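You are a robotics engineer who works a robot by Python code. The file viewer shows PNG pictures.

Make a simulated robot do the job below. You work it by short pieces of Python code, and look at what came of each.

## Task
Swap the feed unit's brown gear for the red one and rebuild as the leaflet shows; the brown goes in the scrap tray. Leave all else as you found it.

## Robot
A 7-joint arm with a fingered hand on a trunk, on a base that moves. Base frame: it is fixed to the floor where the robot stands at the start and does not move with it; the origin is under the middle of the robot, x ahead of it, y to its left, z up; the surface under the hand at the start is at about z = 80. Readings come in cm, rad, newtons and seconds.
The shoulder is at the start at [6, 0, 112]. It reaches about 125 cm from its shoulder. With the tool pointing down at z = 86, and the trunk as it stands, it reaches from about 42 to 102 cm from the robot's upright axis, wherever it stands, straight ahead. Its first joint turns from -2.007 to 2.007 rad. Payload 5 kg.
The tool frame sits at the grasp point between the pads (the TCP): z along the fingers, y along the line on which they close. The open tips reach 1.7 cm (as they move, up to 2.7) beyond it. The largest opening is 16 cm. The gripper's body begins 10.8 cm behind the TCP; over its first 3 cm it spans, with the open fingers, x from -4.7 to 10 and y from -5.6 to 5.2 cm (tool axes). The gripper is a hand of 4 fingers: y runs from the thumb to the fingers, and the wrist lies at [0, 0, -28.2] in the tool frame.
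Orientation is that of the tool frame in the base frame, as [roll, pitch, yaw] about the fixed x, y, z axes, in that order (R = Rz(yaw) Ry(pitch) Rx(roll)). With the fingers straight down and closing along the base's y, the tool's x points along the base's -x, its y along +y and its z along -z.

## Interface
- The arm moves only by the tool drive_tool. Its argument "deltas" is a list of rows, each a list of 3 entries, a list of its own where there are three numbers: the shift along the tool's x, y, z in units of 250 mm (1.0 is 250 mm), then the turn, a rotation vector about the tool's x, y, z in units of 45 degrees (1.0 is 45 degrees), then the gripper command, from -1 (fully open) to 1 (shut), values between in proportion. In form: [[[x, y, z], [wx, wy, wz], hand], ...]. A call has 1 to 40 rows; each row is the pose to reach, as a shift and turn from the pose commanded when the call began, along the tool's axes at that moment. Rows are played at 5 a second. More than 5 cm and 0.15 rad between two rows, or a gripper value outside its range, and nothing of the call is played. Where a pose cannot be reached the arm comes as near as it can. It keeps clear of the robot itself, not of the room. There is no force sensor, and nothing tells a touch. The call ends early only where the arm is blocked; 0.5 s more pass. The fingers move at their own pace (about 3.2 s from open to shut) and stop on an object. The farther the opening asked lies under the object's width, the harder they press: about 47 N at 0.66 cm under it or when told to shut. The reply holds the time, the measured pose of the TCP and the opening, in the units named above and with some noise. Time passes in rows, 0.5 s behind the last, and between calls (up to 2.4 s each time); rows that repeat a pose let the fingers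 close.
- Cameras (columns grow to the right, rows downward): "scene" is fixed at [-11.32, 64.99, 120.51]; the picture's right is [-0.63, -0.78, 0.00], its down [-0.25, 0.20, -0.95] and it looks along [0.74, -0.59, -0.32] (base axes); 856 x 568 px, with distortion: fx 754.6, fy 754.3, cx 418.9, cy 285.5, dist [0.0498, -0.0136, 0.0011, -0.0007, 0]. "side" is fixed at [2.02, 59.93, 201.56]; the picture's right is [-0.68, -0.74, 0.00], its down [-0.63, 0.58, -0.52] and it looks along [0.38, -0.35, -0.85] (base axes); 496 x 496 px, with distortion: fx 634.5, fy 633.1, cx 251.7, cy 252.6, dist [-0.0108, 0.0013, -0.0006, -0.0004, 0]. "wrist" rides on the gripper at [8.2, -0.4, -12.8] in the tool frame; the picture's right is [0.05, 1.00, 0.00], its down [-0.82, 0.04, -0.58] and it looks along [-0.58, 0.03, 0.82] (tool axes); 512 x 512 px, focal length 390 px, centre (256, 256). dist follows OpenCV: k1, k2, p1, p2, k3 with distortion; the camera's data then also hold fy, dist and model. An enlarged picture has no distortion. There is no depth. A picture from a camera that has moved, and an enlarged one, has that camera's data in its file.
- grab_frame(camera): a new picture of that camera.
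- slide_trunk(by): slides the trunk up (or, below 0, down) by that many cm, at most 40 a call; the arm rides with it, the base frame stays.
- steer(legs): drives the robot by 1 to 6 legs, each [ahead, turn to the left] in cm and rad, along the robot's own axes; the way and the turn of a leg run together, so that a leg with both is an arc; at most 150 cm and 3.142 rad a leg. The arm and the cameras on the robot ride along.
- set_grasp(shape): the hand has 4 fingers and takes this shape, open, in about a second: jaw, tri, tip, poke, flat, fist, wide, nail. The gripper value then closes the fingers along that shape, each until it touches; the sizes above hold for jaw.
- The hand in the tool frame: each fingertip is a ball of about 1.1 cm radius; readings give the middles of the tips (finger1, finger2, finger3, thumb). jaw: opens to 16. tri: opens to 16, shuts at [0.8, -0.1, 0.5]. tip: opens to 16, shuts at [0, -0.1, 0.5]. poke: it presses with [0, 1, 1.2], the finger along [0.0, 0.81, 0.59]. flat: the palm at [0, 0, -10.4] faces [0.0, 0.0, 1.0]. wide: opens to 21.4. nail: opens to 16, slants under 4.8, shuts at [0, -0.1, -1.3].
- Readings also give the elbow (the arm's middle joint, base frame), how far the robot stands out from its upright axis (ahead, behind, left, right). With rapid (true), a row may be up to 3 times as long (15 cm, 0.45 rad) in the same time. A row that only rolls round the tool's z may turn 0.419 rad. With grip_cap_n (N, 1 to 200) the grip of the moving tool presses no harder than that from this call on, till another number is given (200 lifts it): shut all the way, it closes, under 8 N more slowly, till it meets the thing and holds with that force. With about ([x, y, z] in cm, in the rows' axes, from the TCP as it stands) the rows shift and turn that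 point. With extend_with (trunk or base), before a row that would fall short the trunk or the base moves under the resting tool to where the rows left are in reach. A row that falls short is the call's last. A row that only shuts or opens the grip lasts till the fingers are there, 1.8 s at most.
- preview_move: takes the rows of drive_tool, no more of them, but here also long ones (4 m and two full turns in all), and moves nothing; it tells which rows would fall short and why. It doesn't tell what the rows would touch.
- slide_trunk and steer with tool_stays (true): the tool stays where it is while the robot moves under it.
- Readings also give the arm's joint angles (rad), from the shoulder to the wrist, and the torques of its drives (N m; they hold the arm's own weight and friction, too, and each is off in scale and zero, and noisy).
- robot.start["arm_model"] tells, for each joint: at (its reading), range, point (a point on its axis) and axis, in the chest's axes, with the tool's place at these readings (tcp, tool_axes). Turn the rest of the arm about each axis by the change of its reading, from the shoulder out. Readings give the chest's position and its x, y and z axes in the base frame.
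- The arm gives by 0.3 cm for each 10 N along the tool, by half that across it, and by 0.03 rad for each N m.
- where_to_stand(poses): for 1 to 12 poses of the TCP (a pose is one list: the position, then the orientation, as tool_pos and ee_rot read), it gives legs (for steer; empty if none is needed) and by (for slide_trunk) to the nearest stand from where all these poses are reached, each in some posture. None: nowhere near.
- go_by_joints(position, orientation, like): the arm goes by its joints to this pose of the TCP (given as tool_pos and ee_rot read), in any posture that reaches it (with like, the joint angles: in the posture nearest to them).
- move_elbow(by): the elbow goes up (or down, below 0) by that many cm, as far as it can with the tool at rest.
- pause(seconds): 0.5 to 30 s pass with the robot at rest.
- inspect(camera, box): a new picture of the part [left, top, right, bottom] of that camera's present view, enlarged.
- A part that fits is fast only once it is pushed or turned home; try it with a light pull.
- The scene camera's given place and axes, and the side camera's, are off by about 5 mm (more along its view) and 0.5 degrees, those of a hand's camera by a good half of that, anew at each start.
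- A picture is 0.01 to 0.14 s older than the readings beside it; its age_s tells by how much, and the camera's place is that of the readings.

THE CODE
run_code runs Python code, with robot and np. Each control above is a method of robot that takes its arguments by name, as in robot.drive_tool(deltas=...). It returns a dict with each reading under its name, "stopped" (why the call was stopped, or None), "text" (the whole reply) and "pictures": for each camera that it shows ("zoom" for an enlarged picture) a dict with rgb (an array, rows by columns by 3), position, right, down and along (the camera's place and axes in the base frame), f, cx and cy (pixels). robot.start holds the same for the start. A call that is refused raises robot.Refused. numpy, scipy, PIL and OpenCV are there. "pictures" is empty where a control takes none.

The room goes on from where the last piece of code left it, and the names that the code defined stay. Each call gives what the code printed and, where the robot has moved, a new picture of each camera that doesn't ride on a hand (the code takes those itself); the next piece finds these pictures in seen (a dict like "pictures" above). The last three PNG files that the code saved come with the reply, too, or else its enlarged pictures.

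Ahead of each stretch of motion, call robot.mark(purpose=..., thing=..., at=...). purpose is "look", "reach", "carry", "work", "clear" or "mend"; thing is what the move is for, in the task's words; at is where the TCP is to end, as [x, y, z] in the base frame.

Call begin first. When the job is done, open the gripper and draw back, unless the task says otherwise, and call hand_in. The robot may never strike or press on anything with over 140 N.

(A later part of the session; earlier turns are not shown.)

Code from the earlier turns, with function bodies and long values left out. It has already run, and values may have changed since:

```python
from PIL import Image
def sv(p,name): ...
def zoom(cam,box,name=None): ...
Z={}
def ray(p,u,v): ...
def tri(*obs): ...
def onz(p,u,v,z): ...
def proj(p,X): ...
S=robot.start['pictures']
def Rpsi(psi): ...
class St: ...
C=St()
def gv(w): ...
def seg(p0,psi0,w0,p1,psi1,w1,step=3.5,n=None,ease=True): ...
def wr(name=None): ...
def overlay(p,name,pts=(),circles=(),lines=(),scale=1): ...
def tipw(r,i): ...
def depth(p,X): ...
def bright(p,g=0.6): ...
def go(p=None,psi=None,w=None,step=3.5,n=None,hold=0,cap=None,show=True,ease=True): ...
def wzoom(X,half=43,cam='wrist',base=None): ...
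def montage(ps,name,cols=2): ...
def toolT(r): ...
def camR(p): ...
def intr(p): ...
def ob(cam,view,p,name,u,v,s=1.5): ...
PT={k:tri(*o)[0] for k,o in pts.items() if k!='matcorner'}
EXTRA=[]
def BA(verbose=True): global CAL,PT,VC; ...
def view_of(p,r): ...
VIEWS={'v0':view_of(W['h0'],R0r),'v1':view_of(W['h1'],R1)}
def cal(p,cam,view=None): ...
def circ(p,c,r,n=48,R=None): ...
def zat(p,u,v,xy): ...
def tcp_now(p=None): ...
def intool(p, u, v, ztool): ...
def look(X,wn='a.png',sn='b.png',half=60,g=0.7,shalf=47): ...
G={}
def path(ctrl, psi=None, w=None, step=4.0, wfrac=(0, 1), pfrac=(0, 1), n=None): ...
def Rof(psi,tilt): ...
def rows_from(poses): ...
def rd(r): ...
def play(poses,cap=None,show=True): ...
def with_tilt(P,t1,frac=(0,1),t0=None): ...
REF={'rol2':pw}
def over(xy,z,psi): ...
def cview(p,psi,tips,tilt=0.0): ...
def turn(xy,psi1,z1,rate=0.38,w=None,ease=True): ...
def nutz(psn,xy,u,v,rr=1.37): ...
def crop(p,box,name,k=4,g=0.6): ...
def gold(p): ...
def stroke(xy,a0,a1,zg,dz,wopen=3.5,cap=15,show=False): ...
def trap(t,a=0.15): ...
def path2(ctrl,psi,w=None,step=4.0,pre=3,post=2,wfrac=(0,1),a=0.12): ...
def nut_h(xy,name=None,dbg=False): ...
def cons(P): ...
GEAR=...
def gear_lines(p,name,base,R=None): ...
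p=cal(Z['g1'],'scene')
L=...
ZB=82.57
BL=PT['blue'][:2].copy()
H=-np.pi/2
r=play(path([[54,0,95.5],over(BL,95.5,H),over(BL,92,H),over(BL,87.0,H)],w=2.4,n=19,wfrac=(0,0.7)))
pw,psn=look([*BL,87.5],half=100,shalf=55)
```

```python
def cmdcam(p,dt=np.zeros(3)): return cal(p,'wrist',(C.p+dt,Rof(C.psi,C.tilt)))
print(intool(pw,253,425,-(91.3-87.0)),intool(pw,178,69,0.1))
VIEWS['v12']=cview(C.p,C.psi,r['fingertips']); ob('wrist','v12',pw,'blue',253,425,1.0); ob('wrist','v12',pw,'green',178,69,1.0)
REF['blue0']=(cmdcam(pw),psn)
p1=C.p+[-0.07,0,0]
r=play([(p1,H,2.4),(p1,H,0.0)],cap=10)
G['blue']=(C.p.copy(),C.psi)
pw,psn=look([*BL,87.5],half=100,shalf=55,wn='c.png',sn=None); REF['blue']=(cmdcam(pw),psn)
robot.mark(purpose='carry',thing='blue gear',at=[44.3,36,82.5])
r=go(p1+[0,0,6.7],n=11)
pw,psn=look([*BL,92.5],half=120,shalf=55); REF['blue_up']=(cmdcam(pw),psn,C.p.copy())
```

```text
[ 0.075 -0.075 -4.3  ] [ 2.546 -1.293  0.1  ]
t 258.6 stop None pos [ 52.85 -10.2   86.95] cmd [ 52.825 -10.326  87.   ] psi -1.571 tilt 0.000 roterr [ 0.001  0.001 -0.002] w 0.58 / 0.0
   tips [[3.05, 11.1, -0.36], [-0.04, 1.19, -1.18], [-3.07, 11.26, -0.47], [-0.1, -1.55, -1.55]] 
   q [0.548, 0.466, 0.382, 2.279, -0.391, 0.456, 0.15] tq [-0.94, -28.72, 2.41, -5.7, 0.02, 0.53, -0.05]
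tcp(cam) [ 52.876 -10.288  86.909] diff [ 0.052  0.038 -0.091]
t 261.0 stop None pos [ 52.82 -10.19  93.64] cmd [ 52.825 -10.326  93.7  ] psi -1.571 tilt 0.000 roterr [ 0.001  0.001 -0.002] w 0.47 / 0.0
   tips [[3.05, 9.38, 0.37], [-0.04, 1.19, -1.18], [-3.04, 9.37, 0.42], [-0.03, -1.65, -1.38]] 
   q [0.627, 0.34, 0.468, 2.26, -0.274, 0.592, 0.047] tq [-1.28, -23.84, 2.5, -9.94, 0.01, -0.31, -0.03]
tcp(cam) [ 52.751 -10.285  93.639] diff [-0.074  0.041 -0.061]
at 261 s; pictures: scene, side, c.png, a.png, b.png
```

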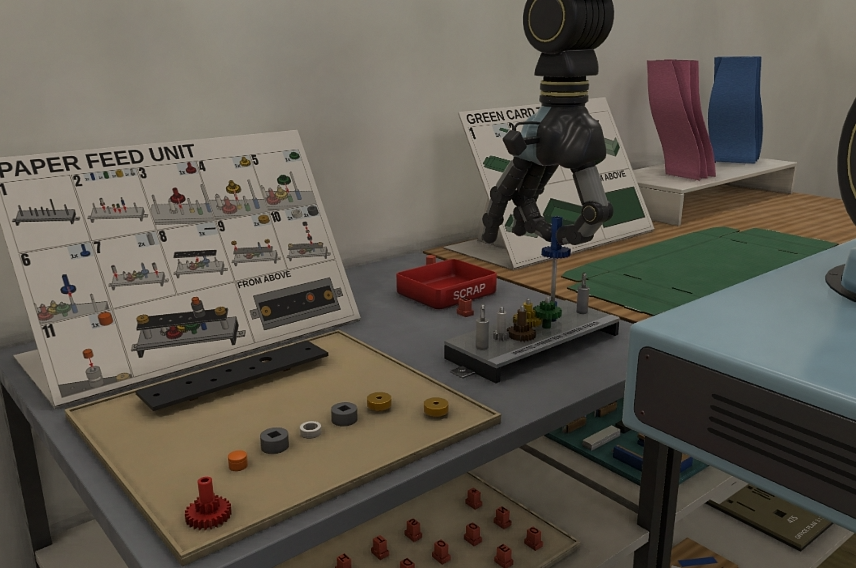

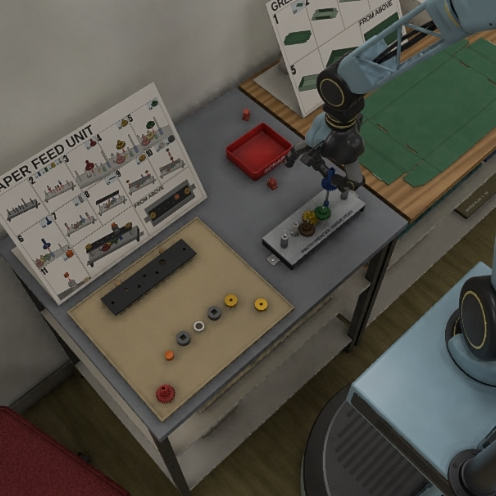

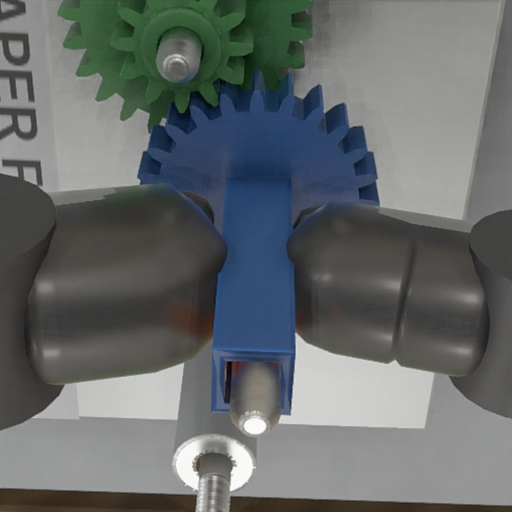

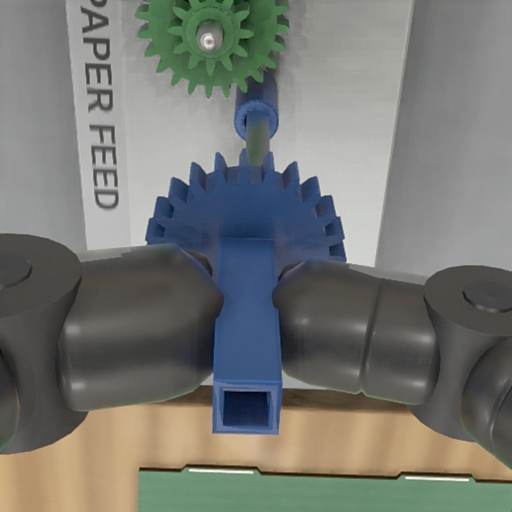

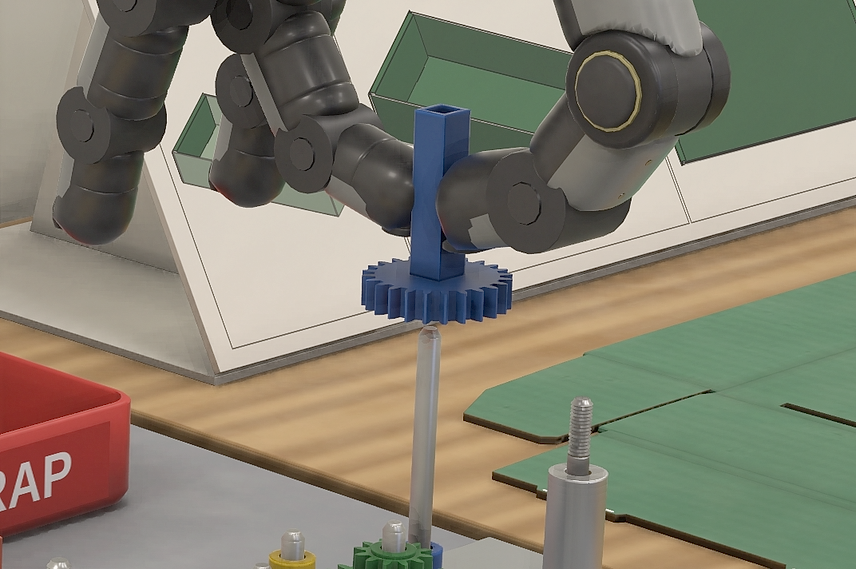

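```python
r=play(path([[52,-3,94.5],[45.5,24,93],[44.5,36,89],[44.5,36,85],[44.5,36,82.47]],step=3.8))
pw,psn=look([44.4,36,82],half=100,shalf=60,wn=None,sn='c.png')
robot.mark(purpose='clear',thing='blue gear',at=[44.5,36,88])
r=go(w=2.4,n=1,show=False)
GR=PT['green'][:2].copy()
PC=np.array([0.02,-0.13,0])
robot.mark(purpose='reach',thing='green gear',at=[51.7,-7.87,85.3])
r=play(path([[44.5,36,88],[45,31,93],[51,5,93],over(GR,92.5,H),over(GR,89,H),over(GR,87.3,H)],w=3.2,wfrac=(0.2,0.6)))
pw,psn=look([*GR,86],half=100,shalf=55)
```

```text
t 265.8 stop None pos [44.49 36.17 82.34] cmd [44.5  36.   82.47] psi -1.571 tilt 0.000 roterr [0.001 0.001 0.   ] w 0.6 / 0.0
   tips [[3.05, 9.38, 0.37], [0.0, 1.08, -1.35], [-3.04, 9.37, 0.42], [0.05, -1.68, -1.44]] 
   q [-0.415, 0.62, 0.401, 2.162, -0.541, 0.456, 1.243] tq [-1.68, -32.37, 3.4, -5.7, -0.13, -0.17, -0.09]
tcp(cam) [44.495 36.239 82.277] diff [-0.005  0.239 -0.193]
t 272.2 stop None pos [51.7  -7.73 87.47] cmd [51.704 -7.867 87.3  ] psi -1.571 tilt 0.000 roterr [ 0.001  0.003 -0.002] w 3.01 / 3.2
   tips [[3.03, 12.58, -1.43], [-0.02, 2.65, -1.19], [-2.96, 12.54, -1.53], [0.0, -2.84, -1.35]] 
   q [0.534, 0.443, 0.417, 2.318, -0.412, 0.449, 0.222] tq [-2.29, -27.26, 2.11, -7.25, -0.16, -0.59, -0.05]
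tcp(cam) [51.67 -7.8  87.28] diff [-0.034  0.067 -0.02 ]
at 272 s; pictures: scene, side, c.png, a.png, b.png
```

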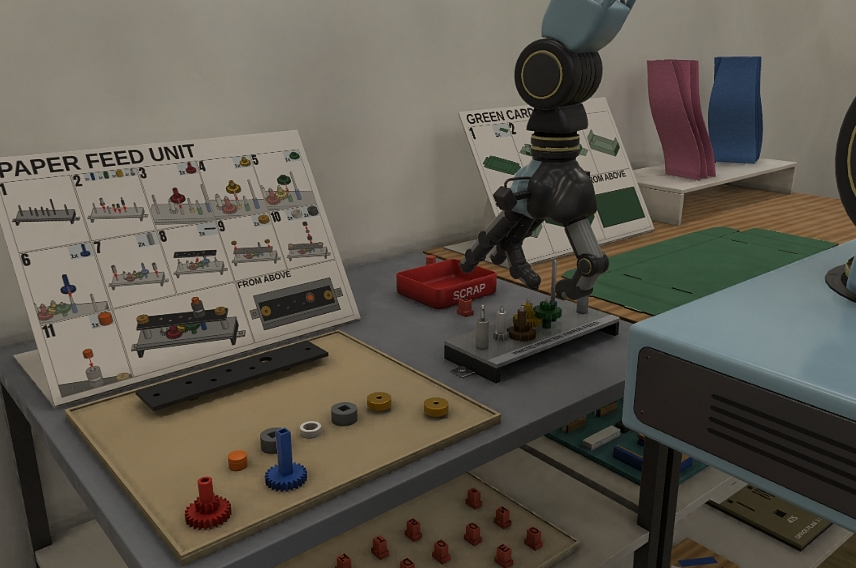

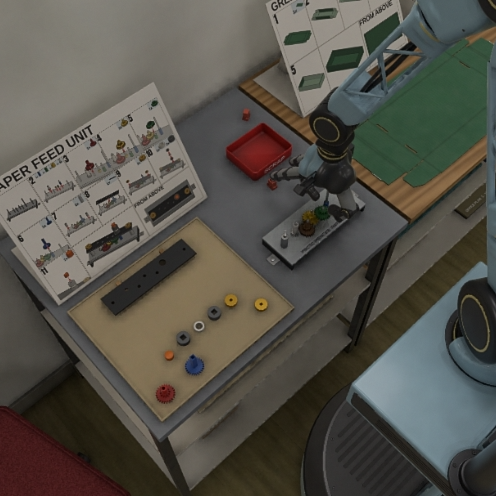

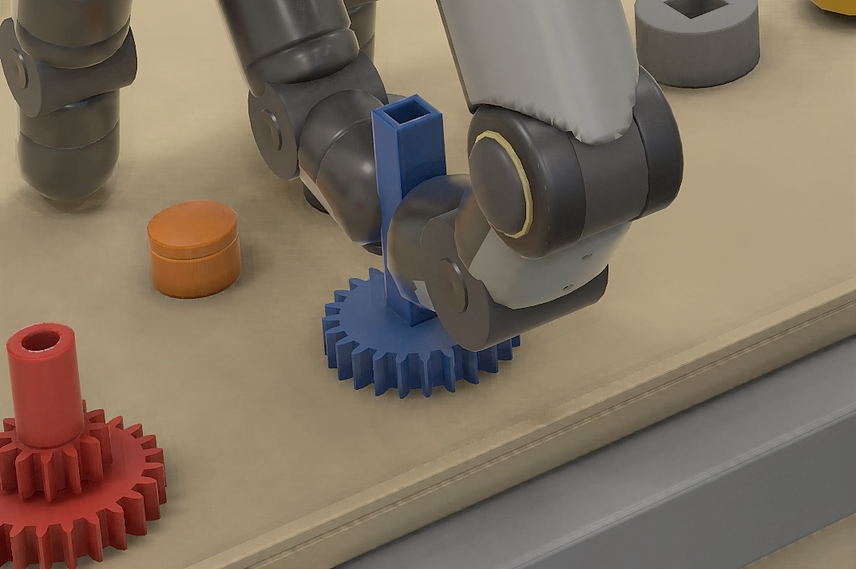

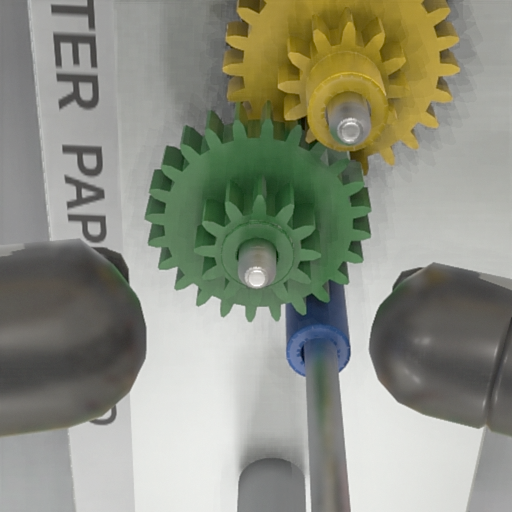

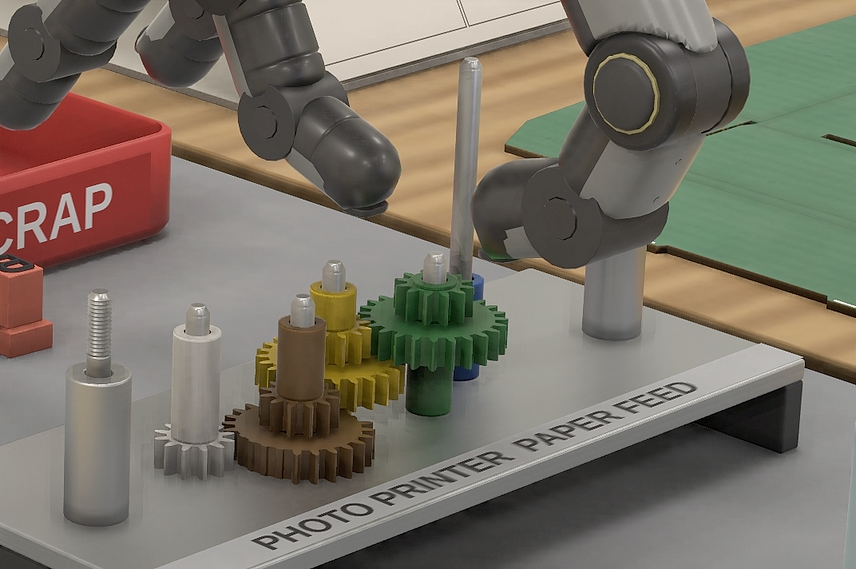

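```python
print(intool(pw,256,277,0.4))
VIEWS['v13']=cview(C.p,C.psi,r['fingertips']); ob('wrist','v13',pw,'green',256,277,1.0); ob('wrist','v13',pw,'yellow',350,130,1.0)
REF['green0']=(cmdcam(pw),psn)
P=seg(C.p,H,C.w,over(GR,85.28,H),H,C.w,n=4); P+=[(P[-1][0],H,C.w),(P[-1][0],H,0.0)]
r=play(P,cap=10)
G['green']=(C.p.copy(),C.psi)
pw,psn=look([*GR,86],half=100,shalf=55,wn='c.png',sn=None); REF['green']=(cmdcam(pw),psn)
robot.mark(purpose='carry',thing='green gear',at=[44.5,30,81.65])
r=go(C.p+[0,0,3.2],n=7)
pw,psn=look([*GR,88.5],half=100,shalf=55); REF['green_up']=(cmdcam(pw),psn,C.p.copy())
```

```text
[ 0.075 -0.095  0.4  ]
t 274.5 stop None pos [51.7  -7.58 85.45] cmd [51.704 -7.867 85.28 ] psi -1.571 tilt 0.000 roterr [ 0.001  0.001 -0.002] w 1.54 / 0.0
   tips [[3.03, 12.11, -1.16], [-0.01, 1.64, -1.26], [-2.93, 12.21, -1.22], [0.03, -2.15, -1.42]] 
   q [0.496, 0.482, 0.375, 2.321, -0.447, 0.405, 0.255] tq [-1.79, -26.83, 2.97, -6.01, 0.03, 0.11, -0.02]
tcp(cam) [51.68  -7.717 85.291] diff [-0.023  0.15   0.011]
t 276.4 stop None pos [51.75 -7.67 88.49] cmd [51.704 -7.867 88.48 ] psi -1.571 tilt 0.000 roterr [ 0.001  0.001 -0.002] w 0.0 / 0.0
   tips [[2.96, 12.47, -1.43], [0.01, 0.88, -1.12], [-3.0, 12.36, -1.48], [-0.03, -1.13, -1.31]] 
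   q [0.548, 0.419, 0.431, 2.316, -0.386, 0.471, 0.197] tq [-1.36, -26.48, 3.07, -8.64, 0.03, -0.27, -0.04]
tcp(cam) [51.745 -7.702 88.591] diff [0.041 0.165 0.111]
at 276 s; pictures: scene, side, c.png, a.png, b.png
```

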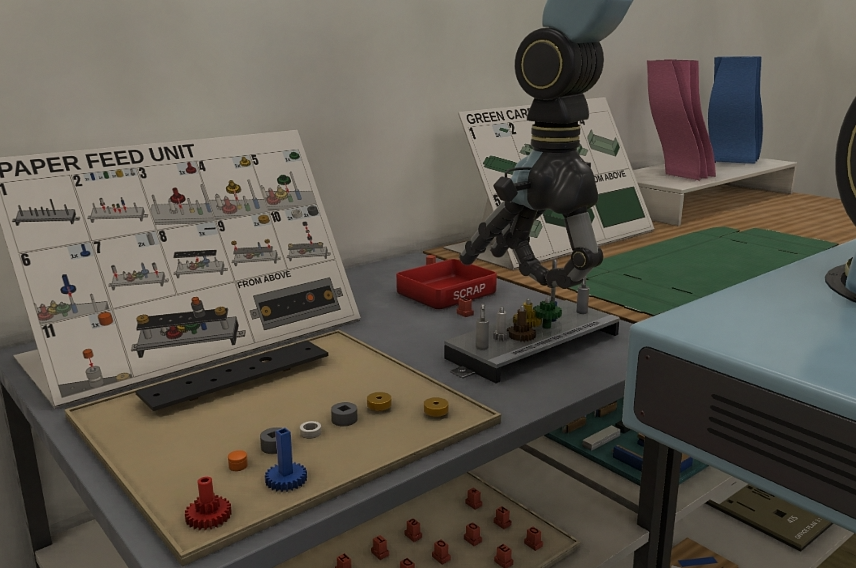

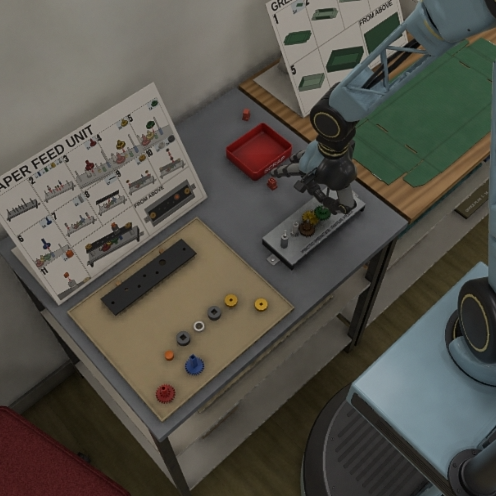

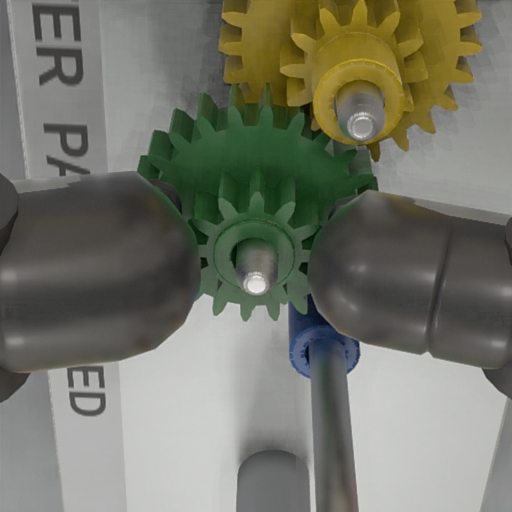

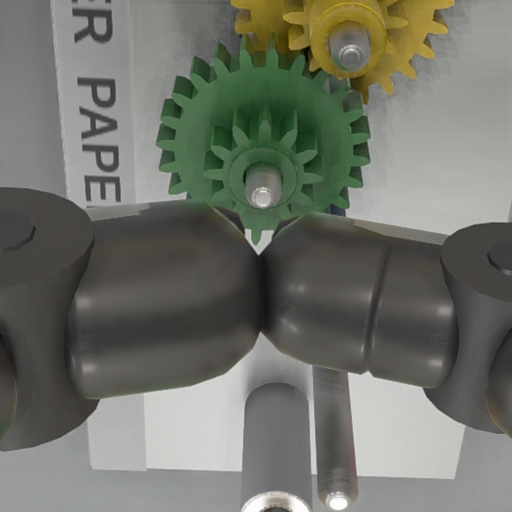

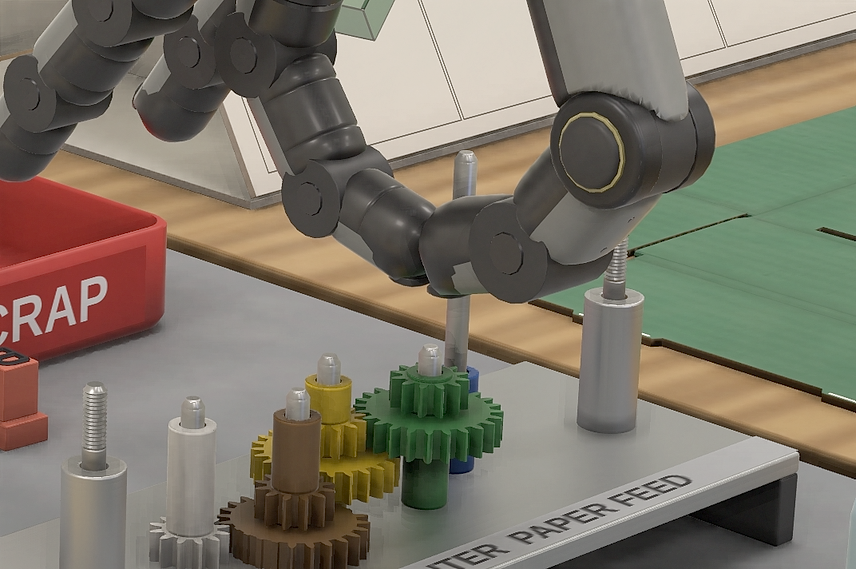

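```python
robot.mark(purpose='mend',thing='green gear',at=[51.7,-7.87,86.9])
r=go(over(GR,90.3,H),w=2.0,n=3,show=False)
r=robot.set_grasp(shape='tip'); C.w=16.0
P=[(over(GR,z,H),H,w) for z,w in zip(np.linspace(90.2,88.6,13),np.linspace(14,3.0,13))]
r=play(P+[P[-1]])
pw,psn=look([*GR,87],half=100,shalf=47)
```

```text
t 282.5 stop None pos [51.79 -7.87 88.42] cmd [51.704 -7.867 88.6  ] psi -1.571 tilt 0.000 roterr [ 0.001  0.001 -0.002] w 3.03 / 3.0
   tips [[3.01, 12.34, -1.33], [0.06, 2.26, 0.49], [-2.94, 12.16, -1.06], [0.05, -2.74, 0.41]] 
   q [0.548, 0.419, 0.429, 2.314, -0.38, 0.473, 0.19] tq [-2.23, -26.72, 2.95, -7.8, -0.19, -0.26, 0.04]
tcp(cam) [51.635 -7.955 88.553] diff [-0.069 -0.088 -0.047]
at 283 s; pictures: scene, side, a.png, b.png
```

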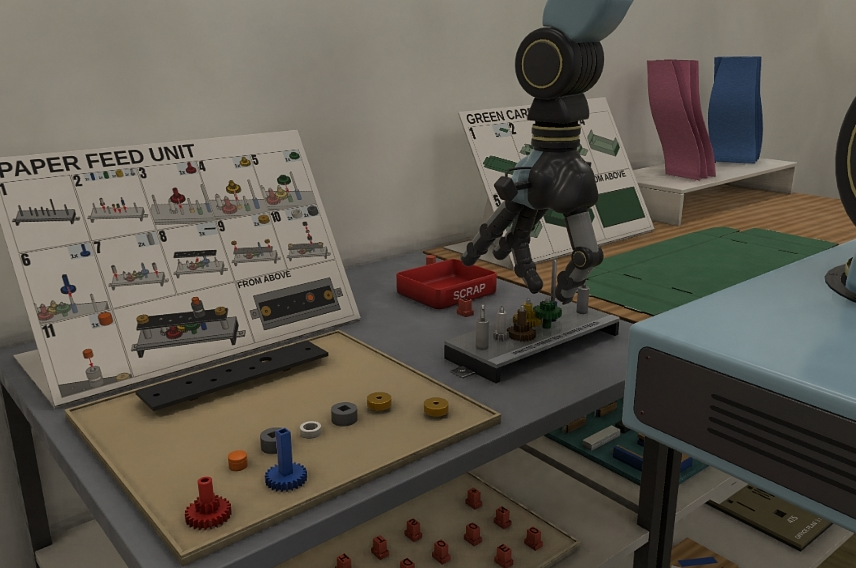

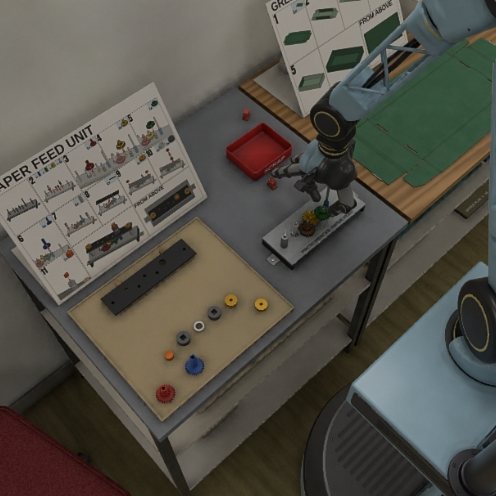

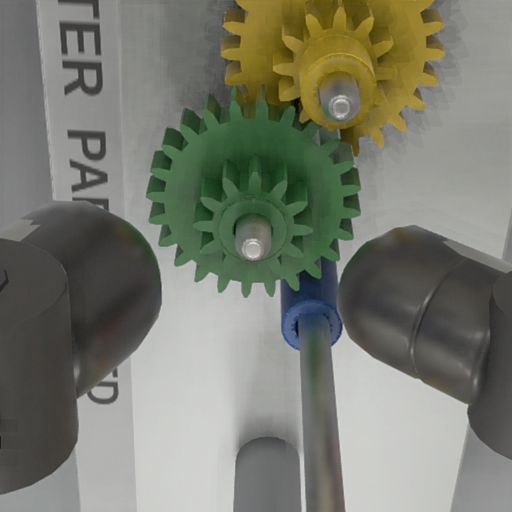

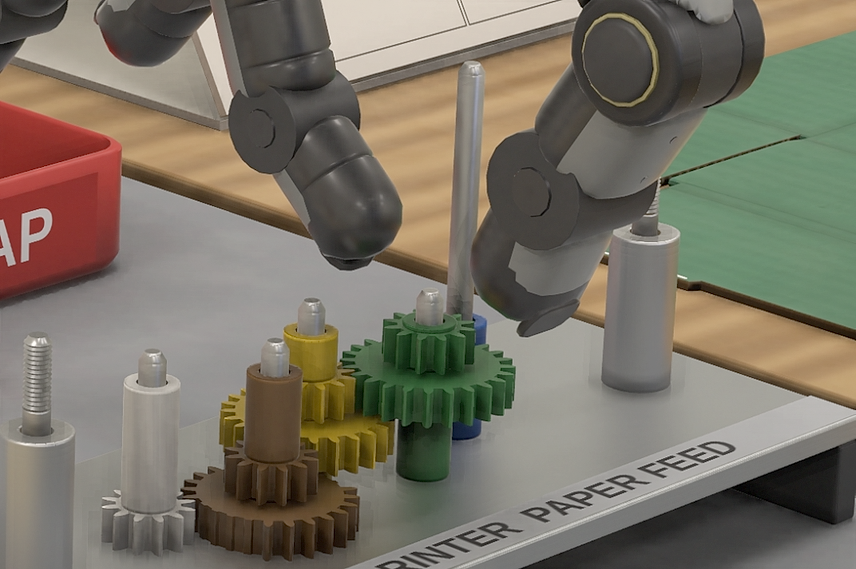

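```python
q=cmdcam(pw)
print('finger',tri((q,405,292),(psn,356,214)),'thumb',tri((q,82,285),(psn,527,258)))
print('pin',intool(pw,252,249,1.7),'gapmid',intool(pw,249.5,292,0.5))
print('wheel top',zat(psn,430,393,GR-1.92*np.array([0.66,-0.75])),'pinion top',zat(psn,430,339,GR-1.02*np.array([0.66,-0.75])))
L=gear_lines(psn,'green',[*GR,GEAR['green']['z0']])
for i,rr in ((1,1.08),(3,1.3)):
    X=C.p+Rpsi(H)@np.array(r['fingertips'][i]); print(X)
overlay(bright(psn),'a.png',lines=L,circles=[(proj(psn,C.p+Rpsi(H)@np.array(r['fingertips'][i])),rr*psn['f']/depth(psn,C.p+Rpsi(H)@np.array(r['fingertips'][i]))) for i,rr in ((1,1.08),(3,1.3))],scale=3)
Image.open('a.png').crop((850,420,1850,1320)).save('a.png')
```

```text
finger (array([53.92 , -7.825, 88.03 ]), [0.076, 0.076]) thumb (array([48.955, -7.809, 88.303]), [0.071, 0.071])
pin [ 0.133 -0.144  1.7  ] gapmid [ 0.021 -0.155  0.5  ]
wheel top 85.18913297436697 pinion top 86.10944390781455
[53.964 -7.807 88.11 ]
[48.964 -7.817 88.19 ]
at 283 s; pictures: a.png
```

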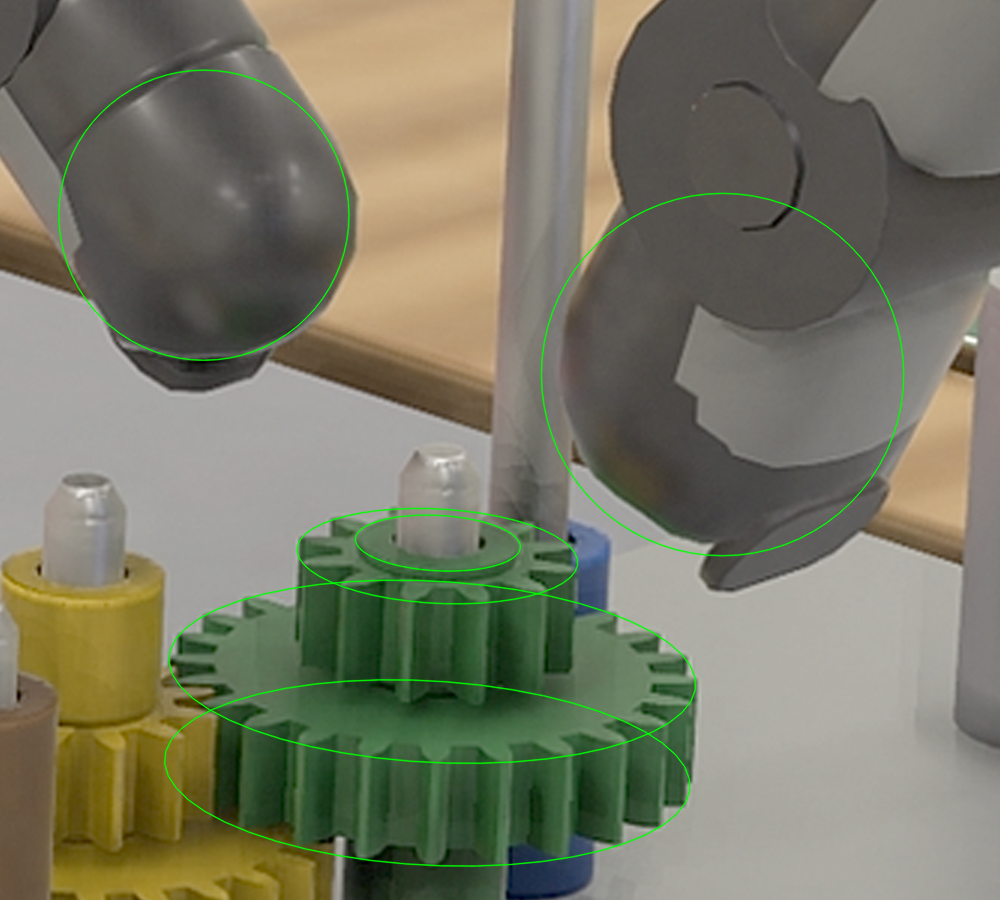

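```python
p1=over(GR,86.82,H)+[0,0.07,0]
P=seg(C.p,H,C.w,p1,H,C.w,n=4); P+=[(p1,H,C.w),(p1,H,0.0)]
r=play(P,cap=15)
G['green']=(C.p.copy(),C.psi)
pw,psn=look([*GR,86],half=80,shalf=47); REF['green']=(cmdcam(pw),psn)
```

```text
t 285.2 stop None pos [51.69 -7.67 86.77] cmd [51.704 -7.797 86.82 ] psi -1.571 tilt 0.000 roterr [ 0.001  0.001 -0.002] w 1.85 / 0.0
   tips [[3.04, 11.31, -0.42], [0.06, 1.92, 0.72], [-3.05, 11.19, -0.47], [-0.03, -2.03, 0.26]] 
   q [0.515, 0.452, 0.396, 2.318, -0.41, 0.435, 0.22] tq [-1.56, -28.05, 3.01, -7.57, -0.1, -0.6, 0.08]
tcp(cam) [51.789 -7.654 86.783] diff [ 0.085  0.143 -0.037]
at 285 s; pictures: scene, side, a.png, b.png
```

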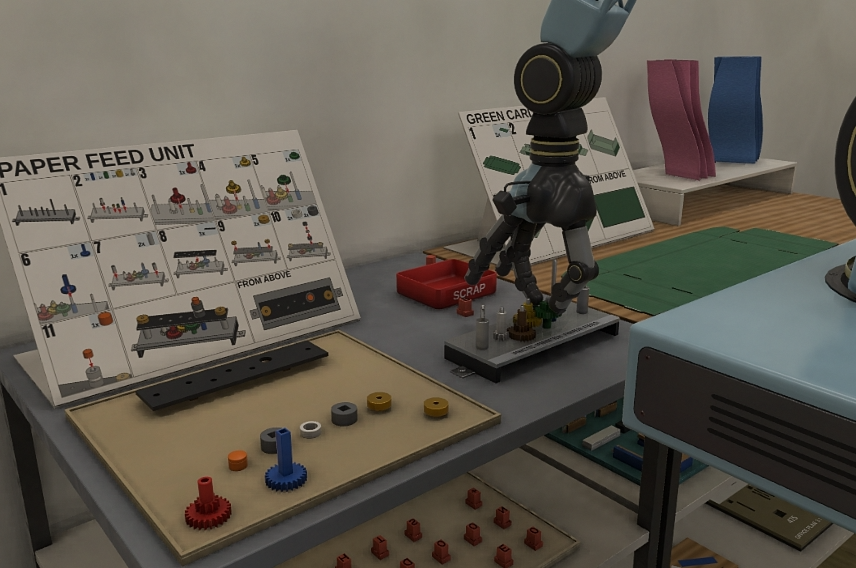

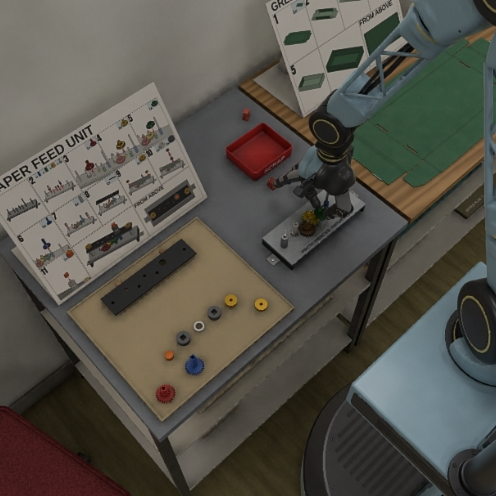

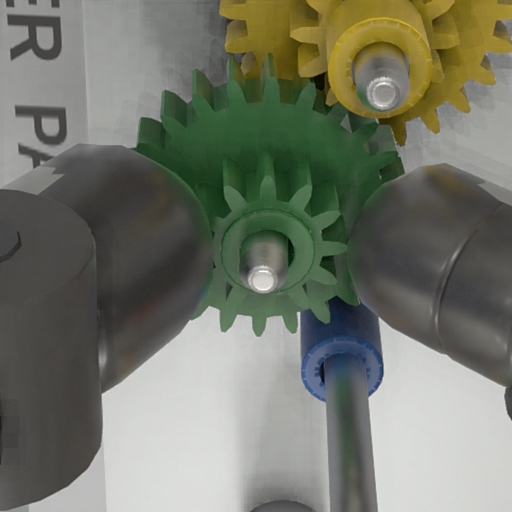

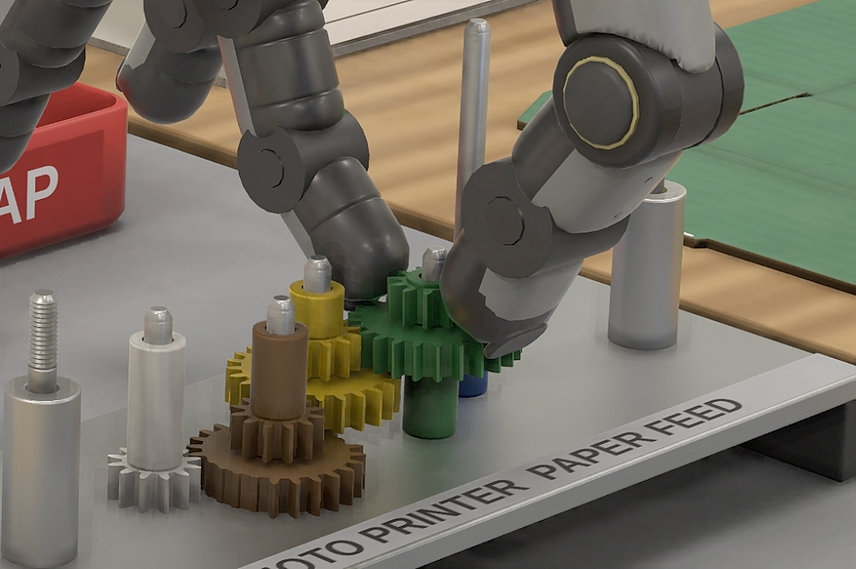

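```python
r=go(C.p+[0,0,0.9],n=4,ease=False)
pw,psn=look([*GR,86.5],half=80,shalf=47)
```

```text
t 286.5 stop None pos [51.8  -7.56 87.74] cmd [51.704 -7.797 87.72 ] psi -1.571 tilt 0.000 roterr [ 0.001  0.001 -0.002] w 1.44 / 0.0
   tips [[3.0, 9.39, 0.47], [-0.02, 0.72, 0.1], [-2.99, 9.3, 0.53], [-0.04, -1.48, 0.24]] 
   q [0.527, 0.435, 0.41, 2.314, -0.393, 0.454, 0.206] tq [-1.35, -26.1, 3.0, -7.84, 0.04, -0.33, -0.05]
tcp(cam) [51.731 -7.854 87.728] diff [ 0.027 -0.057  0.008]
at 287 s; pictures: scene, side, a.png, b.png
```

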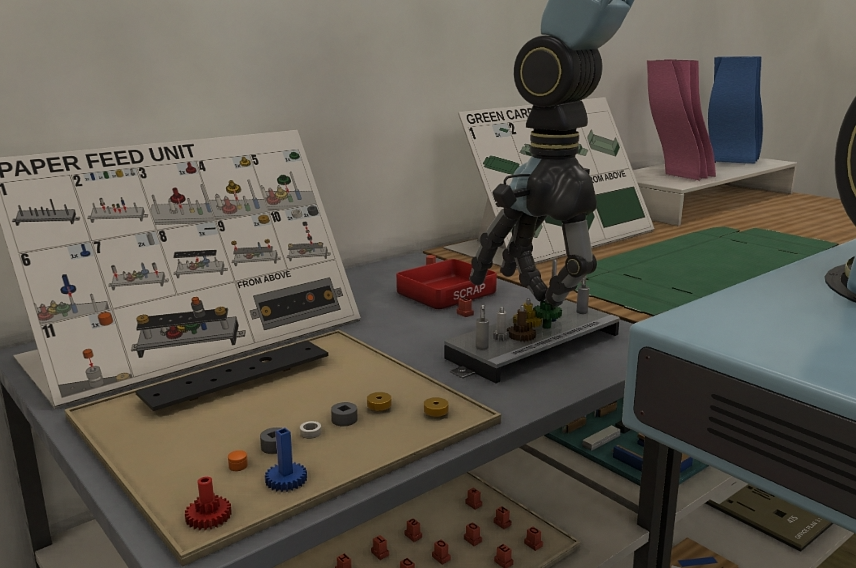

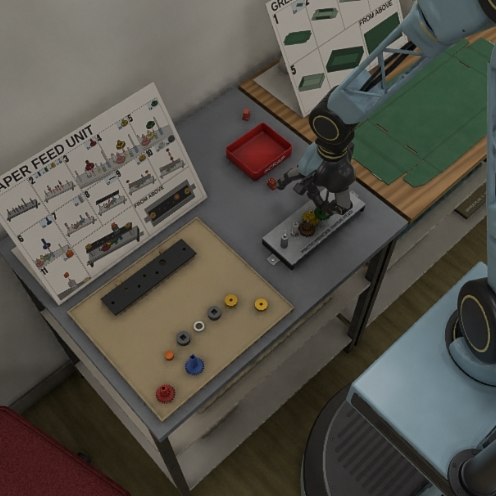

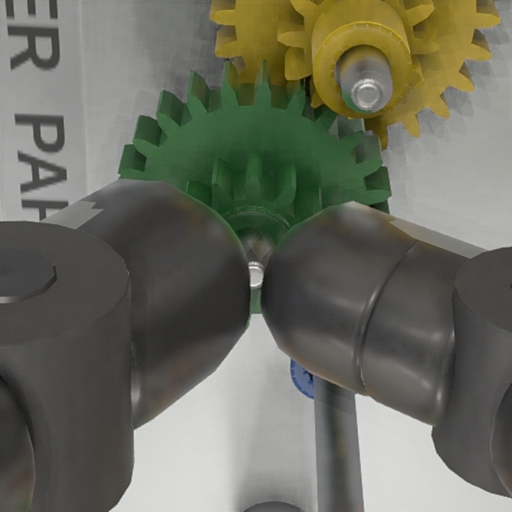

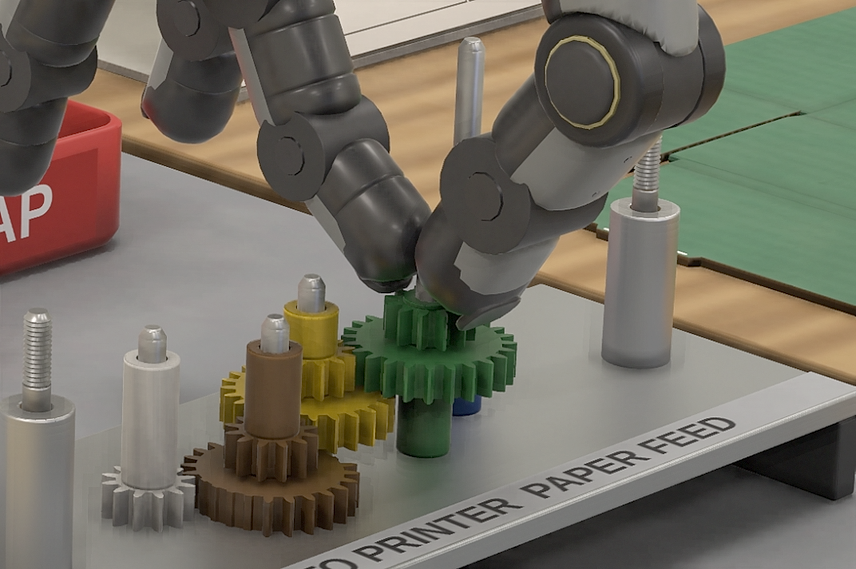

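```python
robot.mark(purpose='mend',thing='green gear',at=[51.7,-7.85,85.25])
HG=np.radians(-102); PC=np.array([0.0,-0.13,0])
GRc=GR+[0,0.04]
r=go(w=4.8,n=1,show=False)
r=go(over(GRc,85.25,HG),psi=HG,n=6)
pw,psn=look([*GR,85],half=80,shalf=47)
```

```text
t 290.2 stop None pos [51.82 -7.71 85.31] cmd [51.701 -7.834 85.25 ] psi -1.780 tilt 0.000 roterr [-0.    -0.001 -0.002] w 4.75 / 4.8
   tips [[2.97, 12.58, -1.5], [0.07, 3.51, 0.63], [-3.04, 12.38, -1.53], [0.03, -3.77, 0.4]] 
   q [0.454, 0.475, 0.325, 2.321, -0.394, 0.391, 0.415] tq [-2.19, -28.68, 2.36, -7.15, 0.01, -0.39, 0.0]
tcp(cam) [51.562 -7.853 85.19 ] diff [-0.139 -0.019 -0.06 ]
at 290 s; pictures: scene, side, a.png, b.png
```

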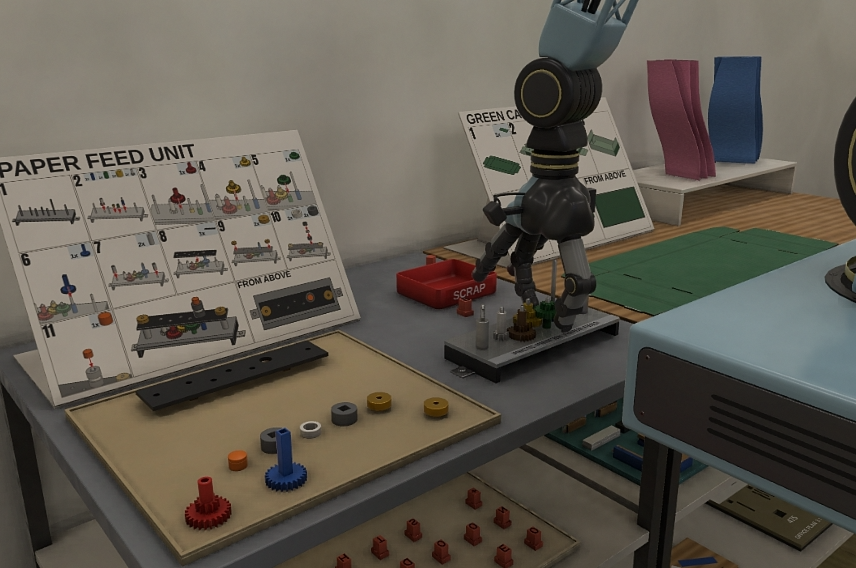

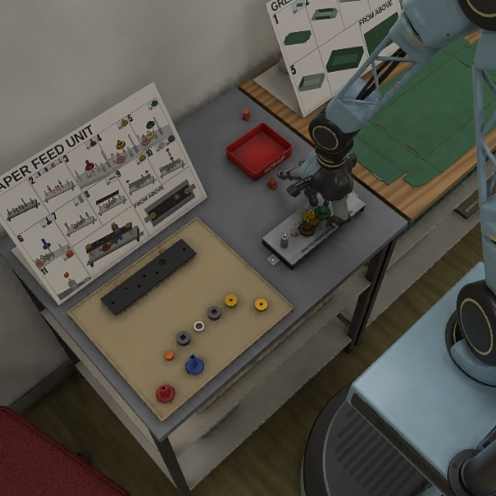

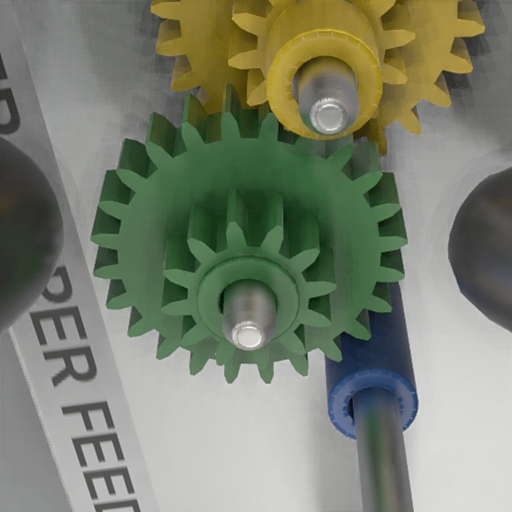

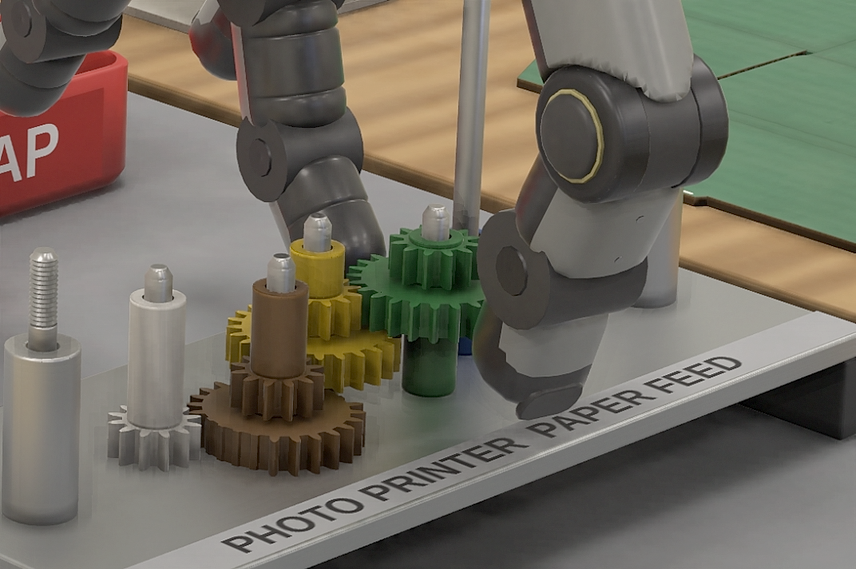

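```python
print(intool(pw,249,335,-1.65))
p1=C.p+Rpsi(HG)@np.array([0.03,-0.05,0])
r=play([(p1,HG,C.w),(p1,HG,0.0)],cap=12)
G['green']=(C.p.copy(),C.psi)
pw,psn=look([*GR,85],half=80,shalf=47,wn='c.png',sn=None); REF['green']=(cmdcam(pw),psn)
r=go(C.p+[0,0,1.0],n=4,ease=False)
pw,psn=look([*GR,86],half=80,shalf=47)
```

```text
[ 0.085 -0.065 -1.65 ]
t 291.9 stop None pos [51.57 -7.78 85.23] cmd [51.658 -7.794 85.25 ] psi -1.780 tilt 0.000 roterr [ 0.002 -0.001 -0.   ] w 3.46 / 0.0
   tips [[2.99, 11.17, -0.56], [-0.01, 2.63, 0.56], [-3.03, 11.21, -0.43], [0.02, -2.85, 0.39]] 
   q [0.454, 0.475, 0.325, 2.323, -0.394, 0.391, 0.414] tq [-1.94, -29.06, 2.56, -6.51, -0.12, -0.44, -0.12]
tcp(cam) [51.505 -7.874 85.169] diff [-0.153 -0.08  -0.081]
t 293.1 stop None pos [51.56 -7.62 86.26] cmd [51.658 -7.794 86.25 ] psi -1.780 tilt 0.000 roterr [ 0.002 -0.001 -0.   ] w 3.4 / 0.0
   tips [[3.07, 9.67, 0.44], [-0.01, 2.63, 0.56], [-3.01, 9.41, 0.49], [0.02, -2.85, 0.39]] 
   q [0.468, 0.456, 0.34, 2.321, -0.379, 0.412, 0.4] tq [-0.94, -27.65, 2.67, -7.35, 0.04, -0.4, -0.07]
tcp(cam) [51.584 -7.834 86.137] diff [-0.074 -0.04  -0.113]
at 293 s; pictures: scene, side, c.png, a.png, b.png
```

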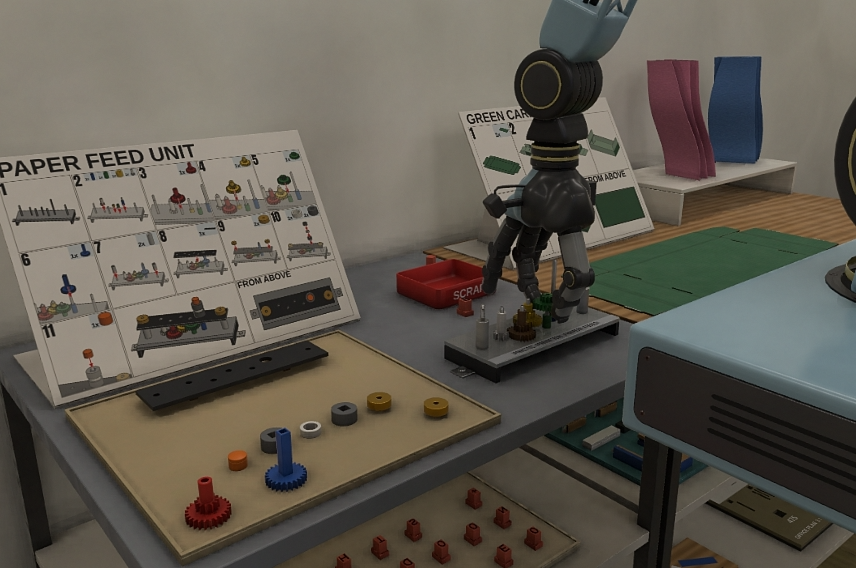

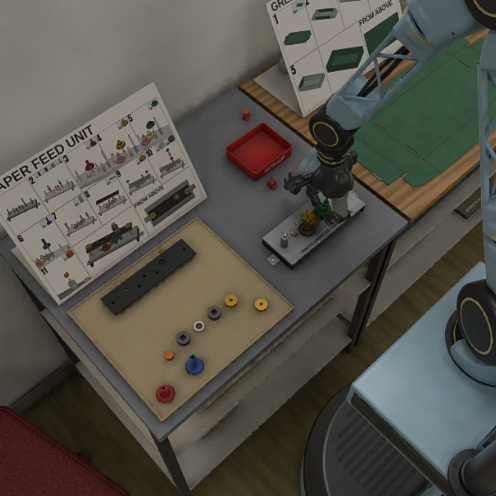

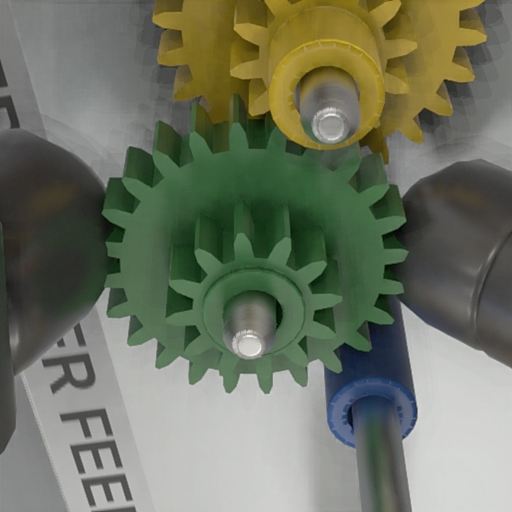

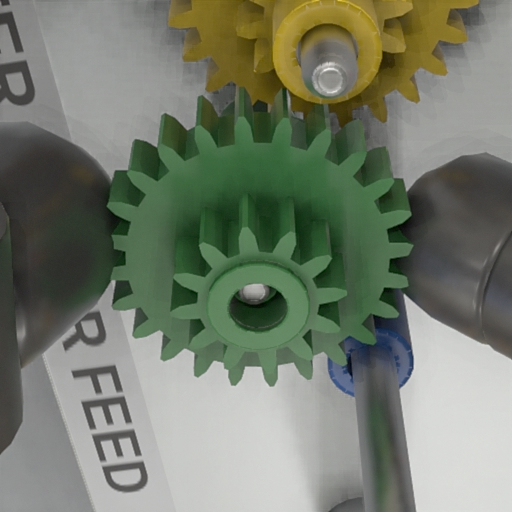

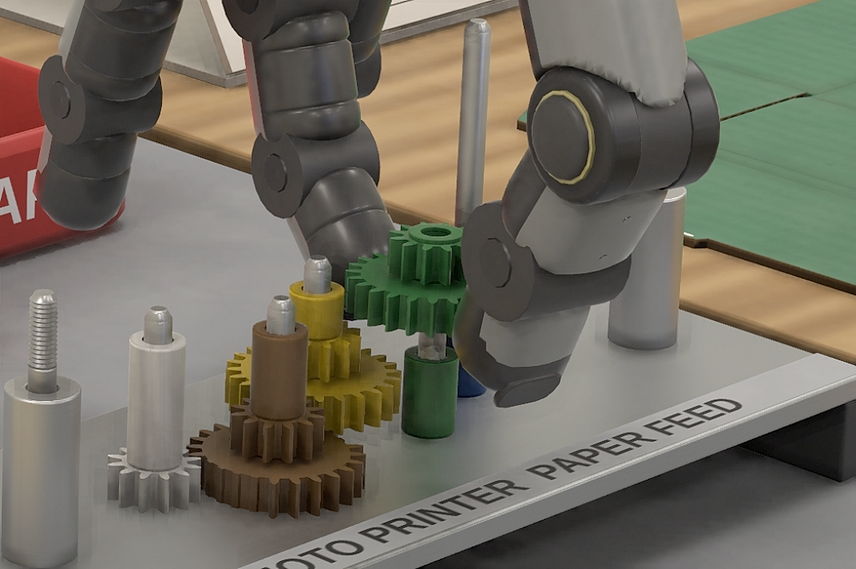

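```python
robot.mark(purpose='carry',thing='green gear',at=[50.5,25.4,83.0])
r=go(C.p+[0,0,2.2],n=6)
pw,psn=look([*GR,88],half=80,shalf=47,sn=None); REF['green_up']=(cmdcam(pw),psn,C.p.copy())
M1=cal(zoom('scene',[290,370,460,460],'b.png'),'scene'); M2=cal(zoom('side',[175,280,275,350],'c.png'),'side')
```

```text
t 294.5 stop None pos [51.69 -7.74 88.43] cmd [51.658 -7.794 88.45 ] psi -1.780 tilt 0.000 roterr [ 0.002 -0.001 -0.   ] w 3.37 / 0.0
   tips [[2.98, 9.42, 0.52], [-0.01, 2.63, 0.56], [-3.01, 9.41, 0.49], [0.02, -2.85, 0.39]] 
   q [0.497, 0.412, 0.375, 2.318, -0.339, 0.459, 0.365] tq [-1.2, -26.24, 2.85, -8.38, -0.02, -0.28, -0.08]
tcp(cam) [51.631 -7.706 88.421] diff [-0.027  0.088 -0.029]
at 295 s; pictures: scene, side, a.png, b.png, c.png
```

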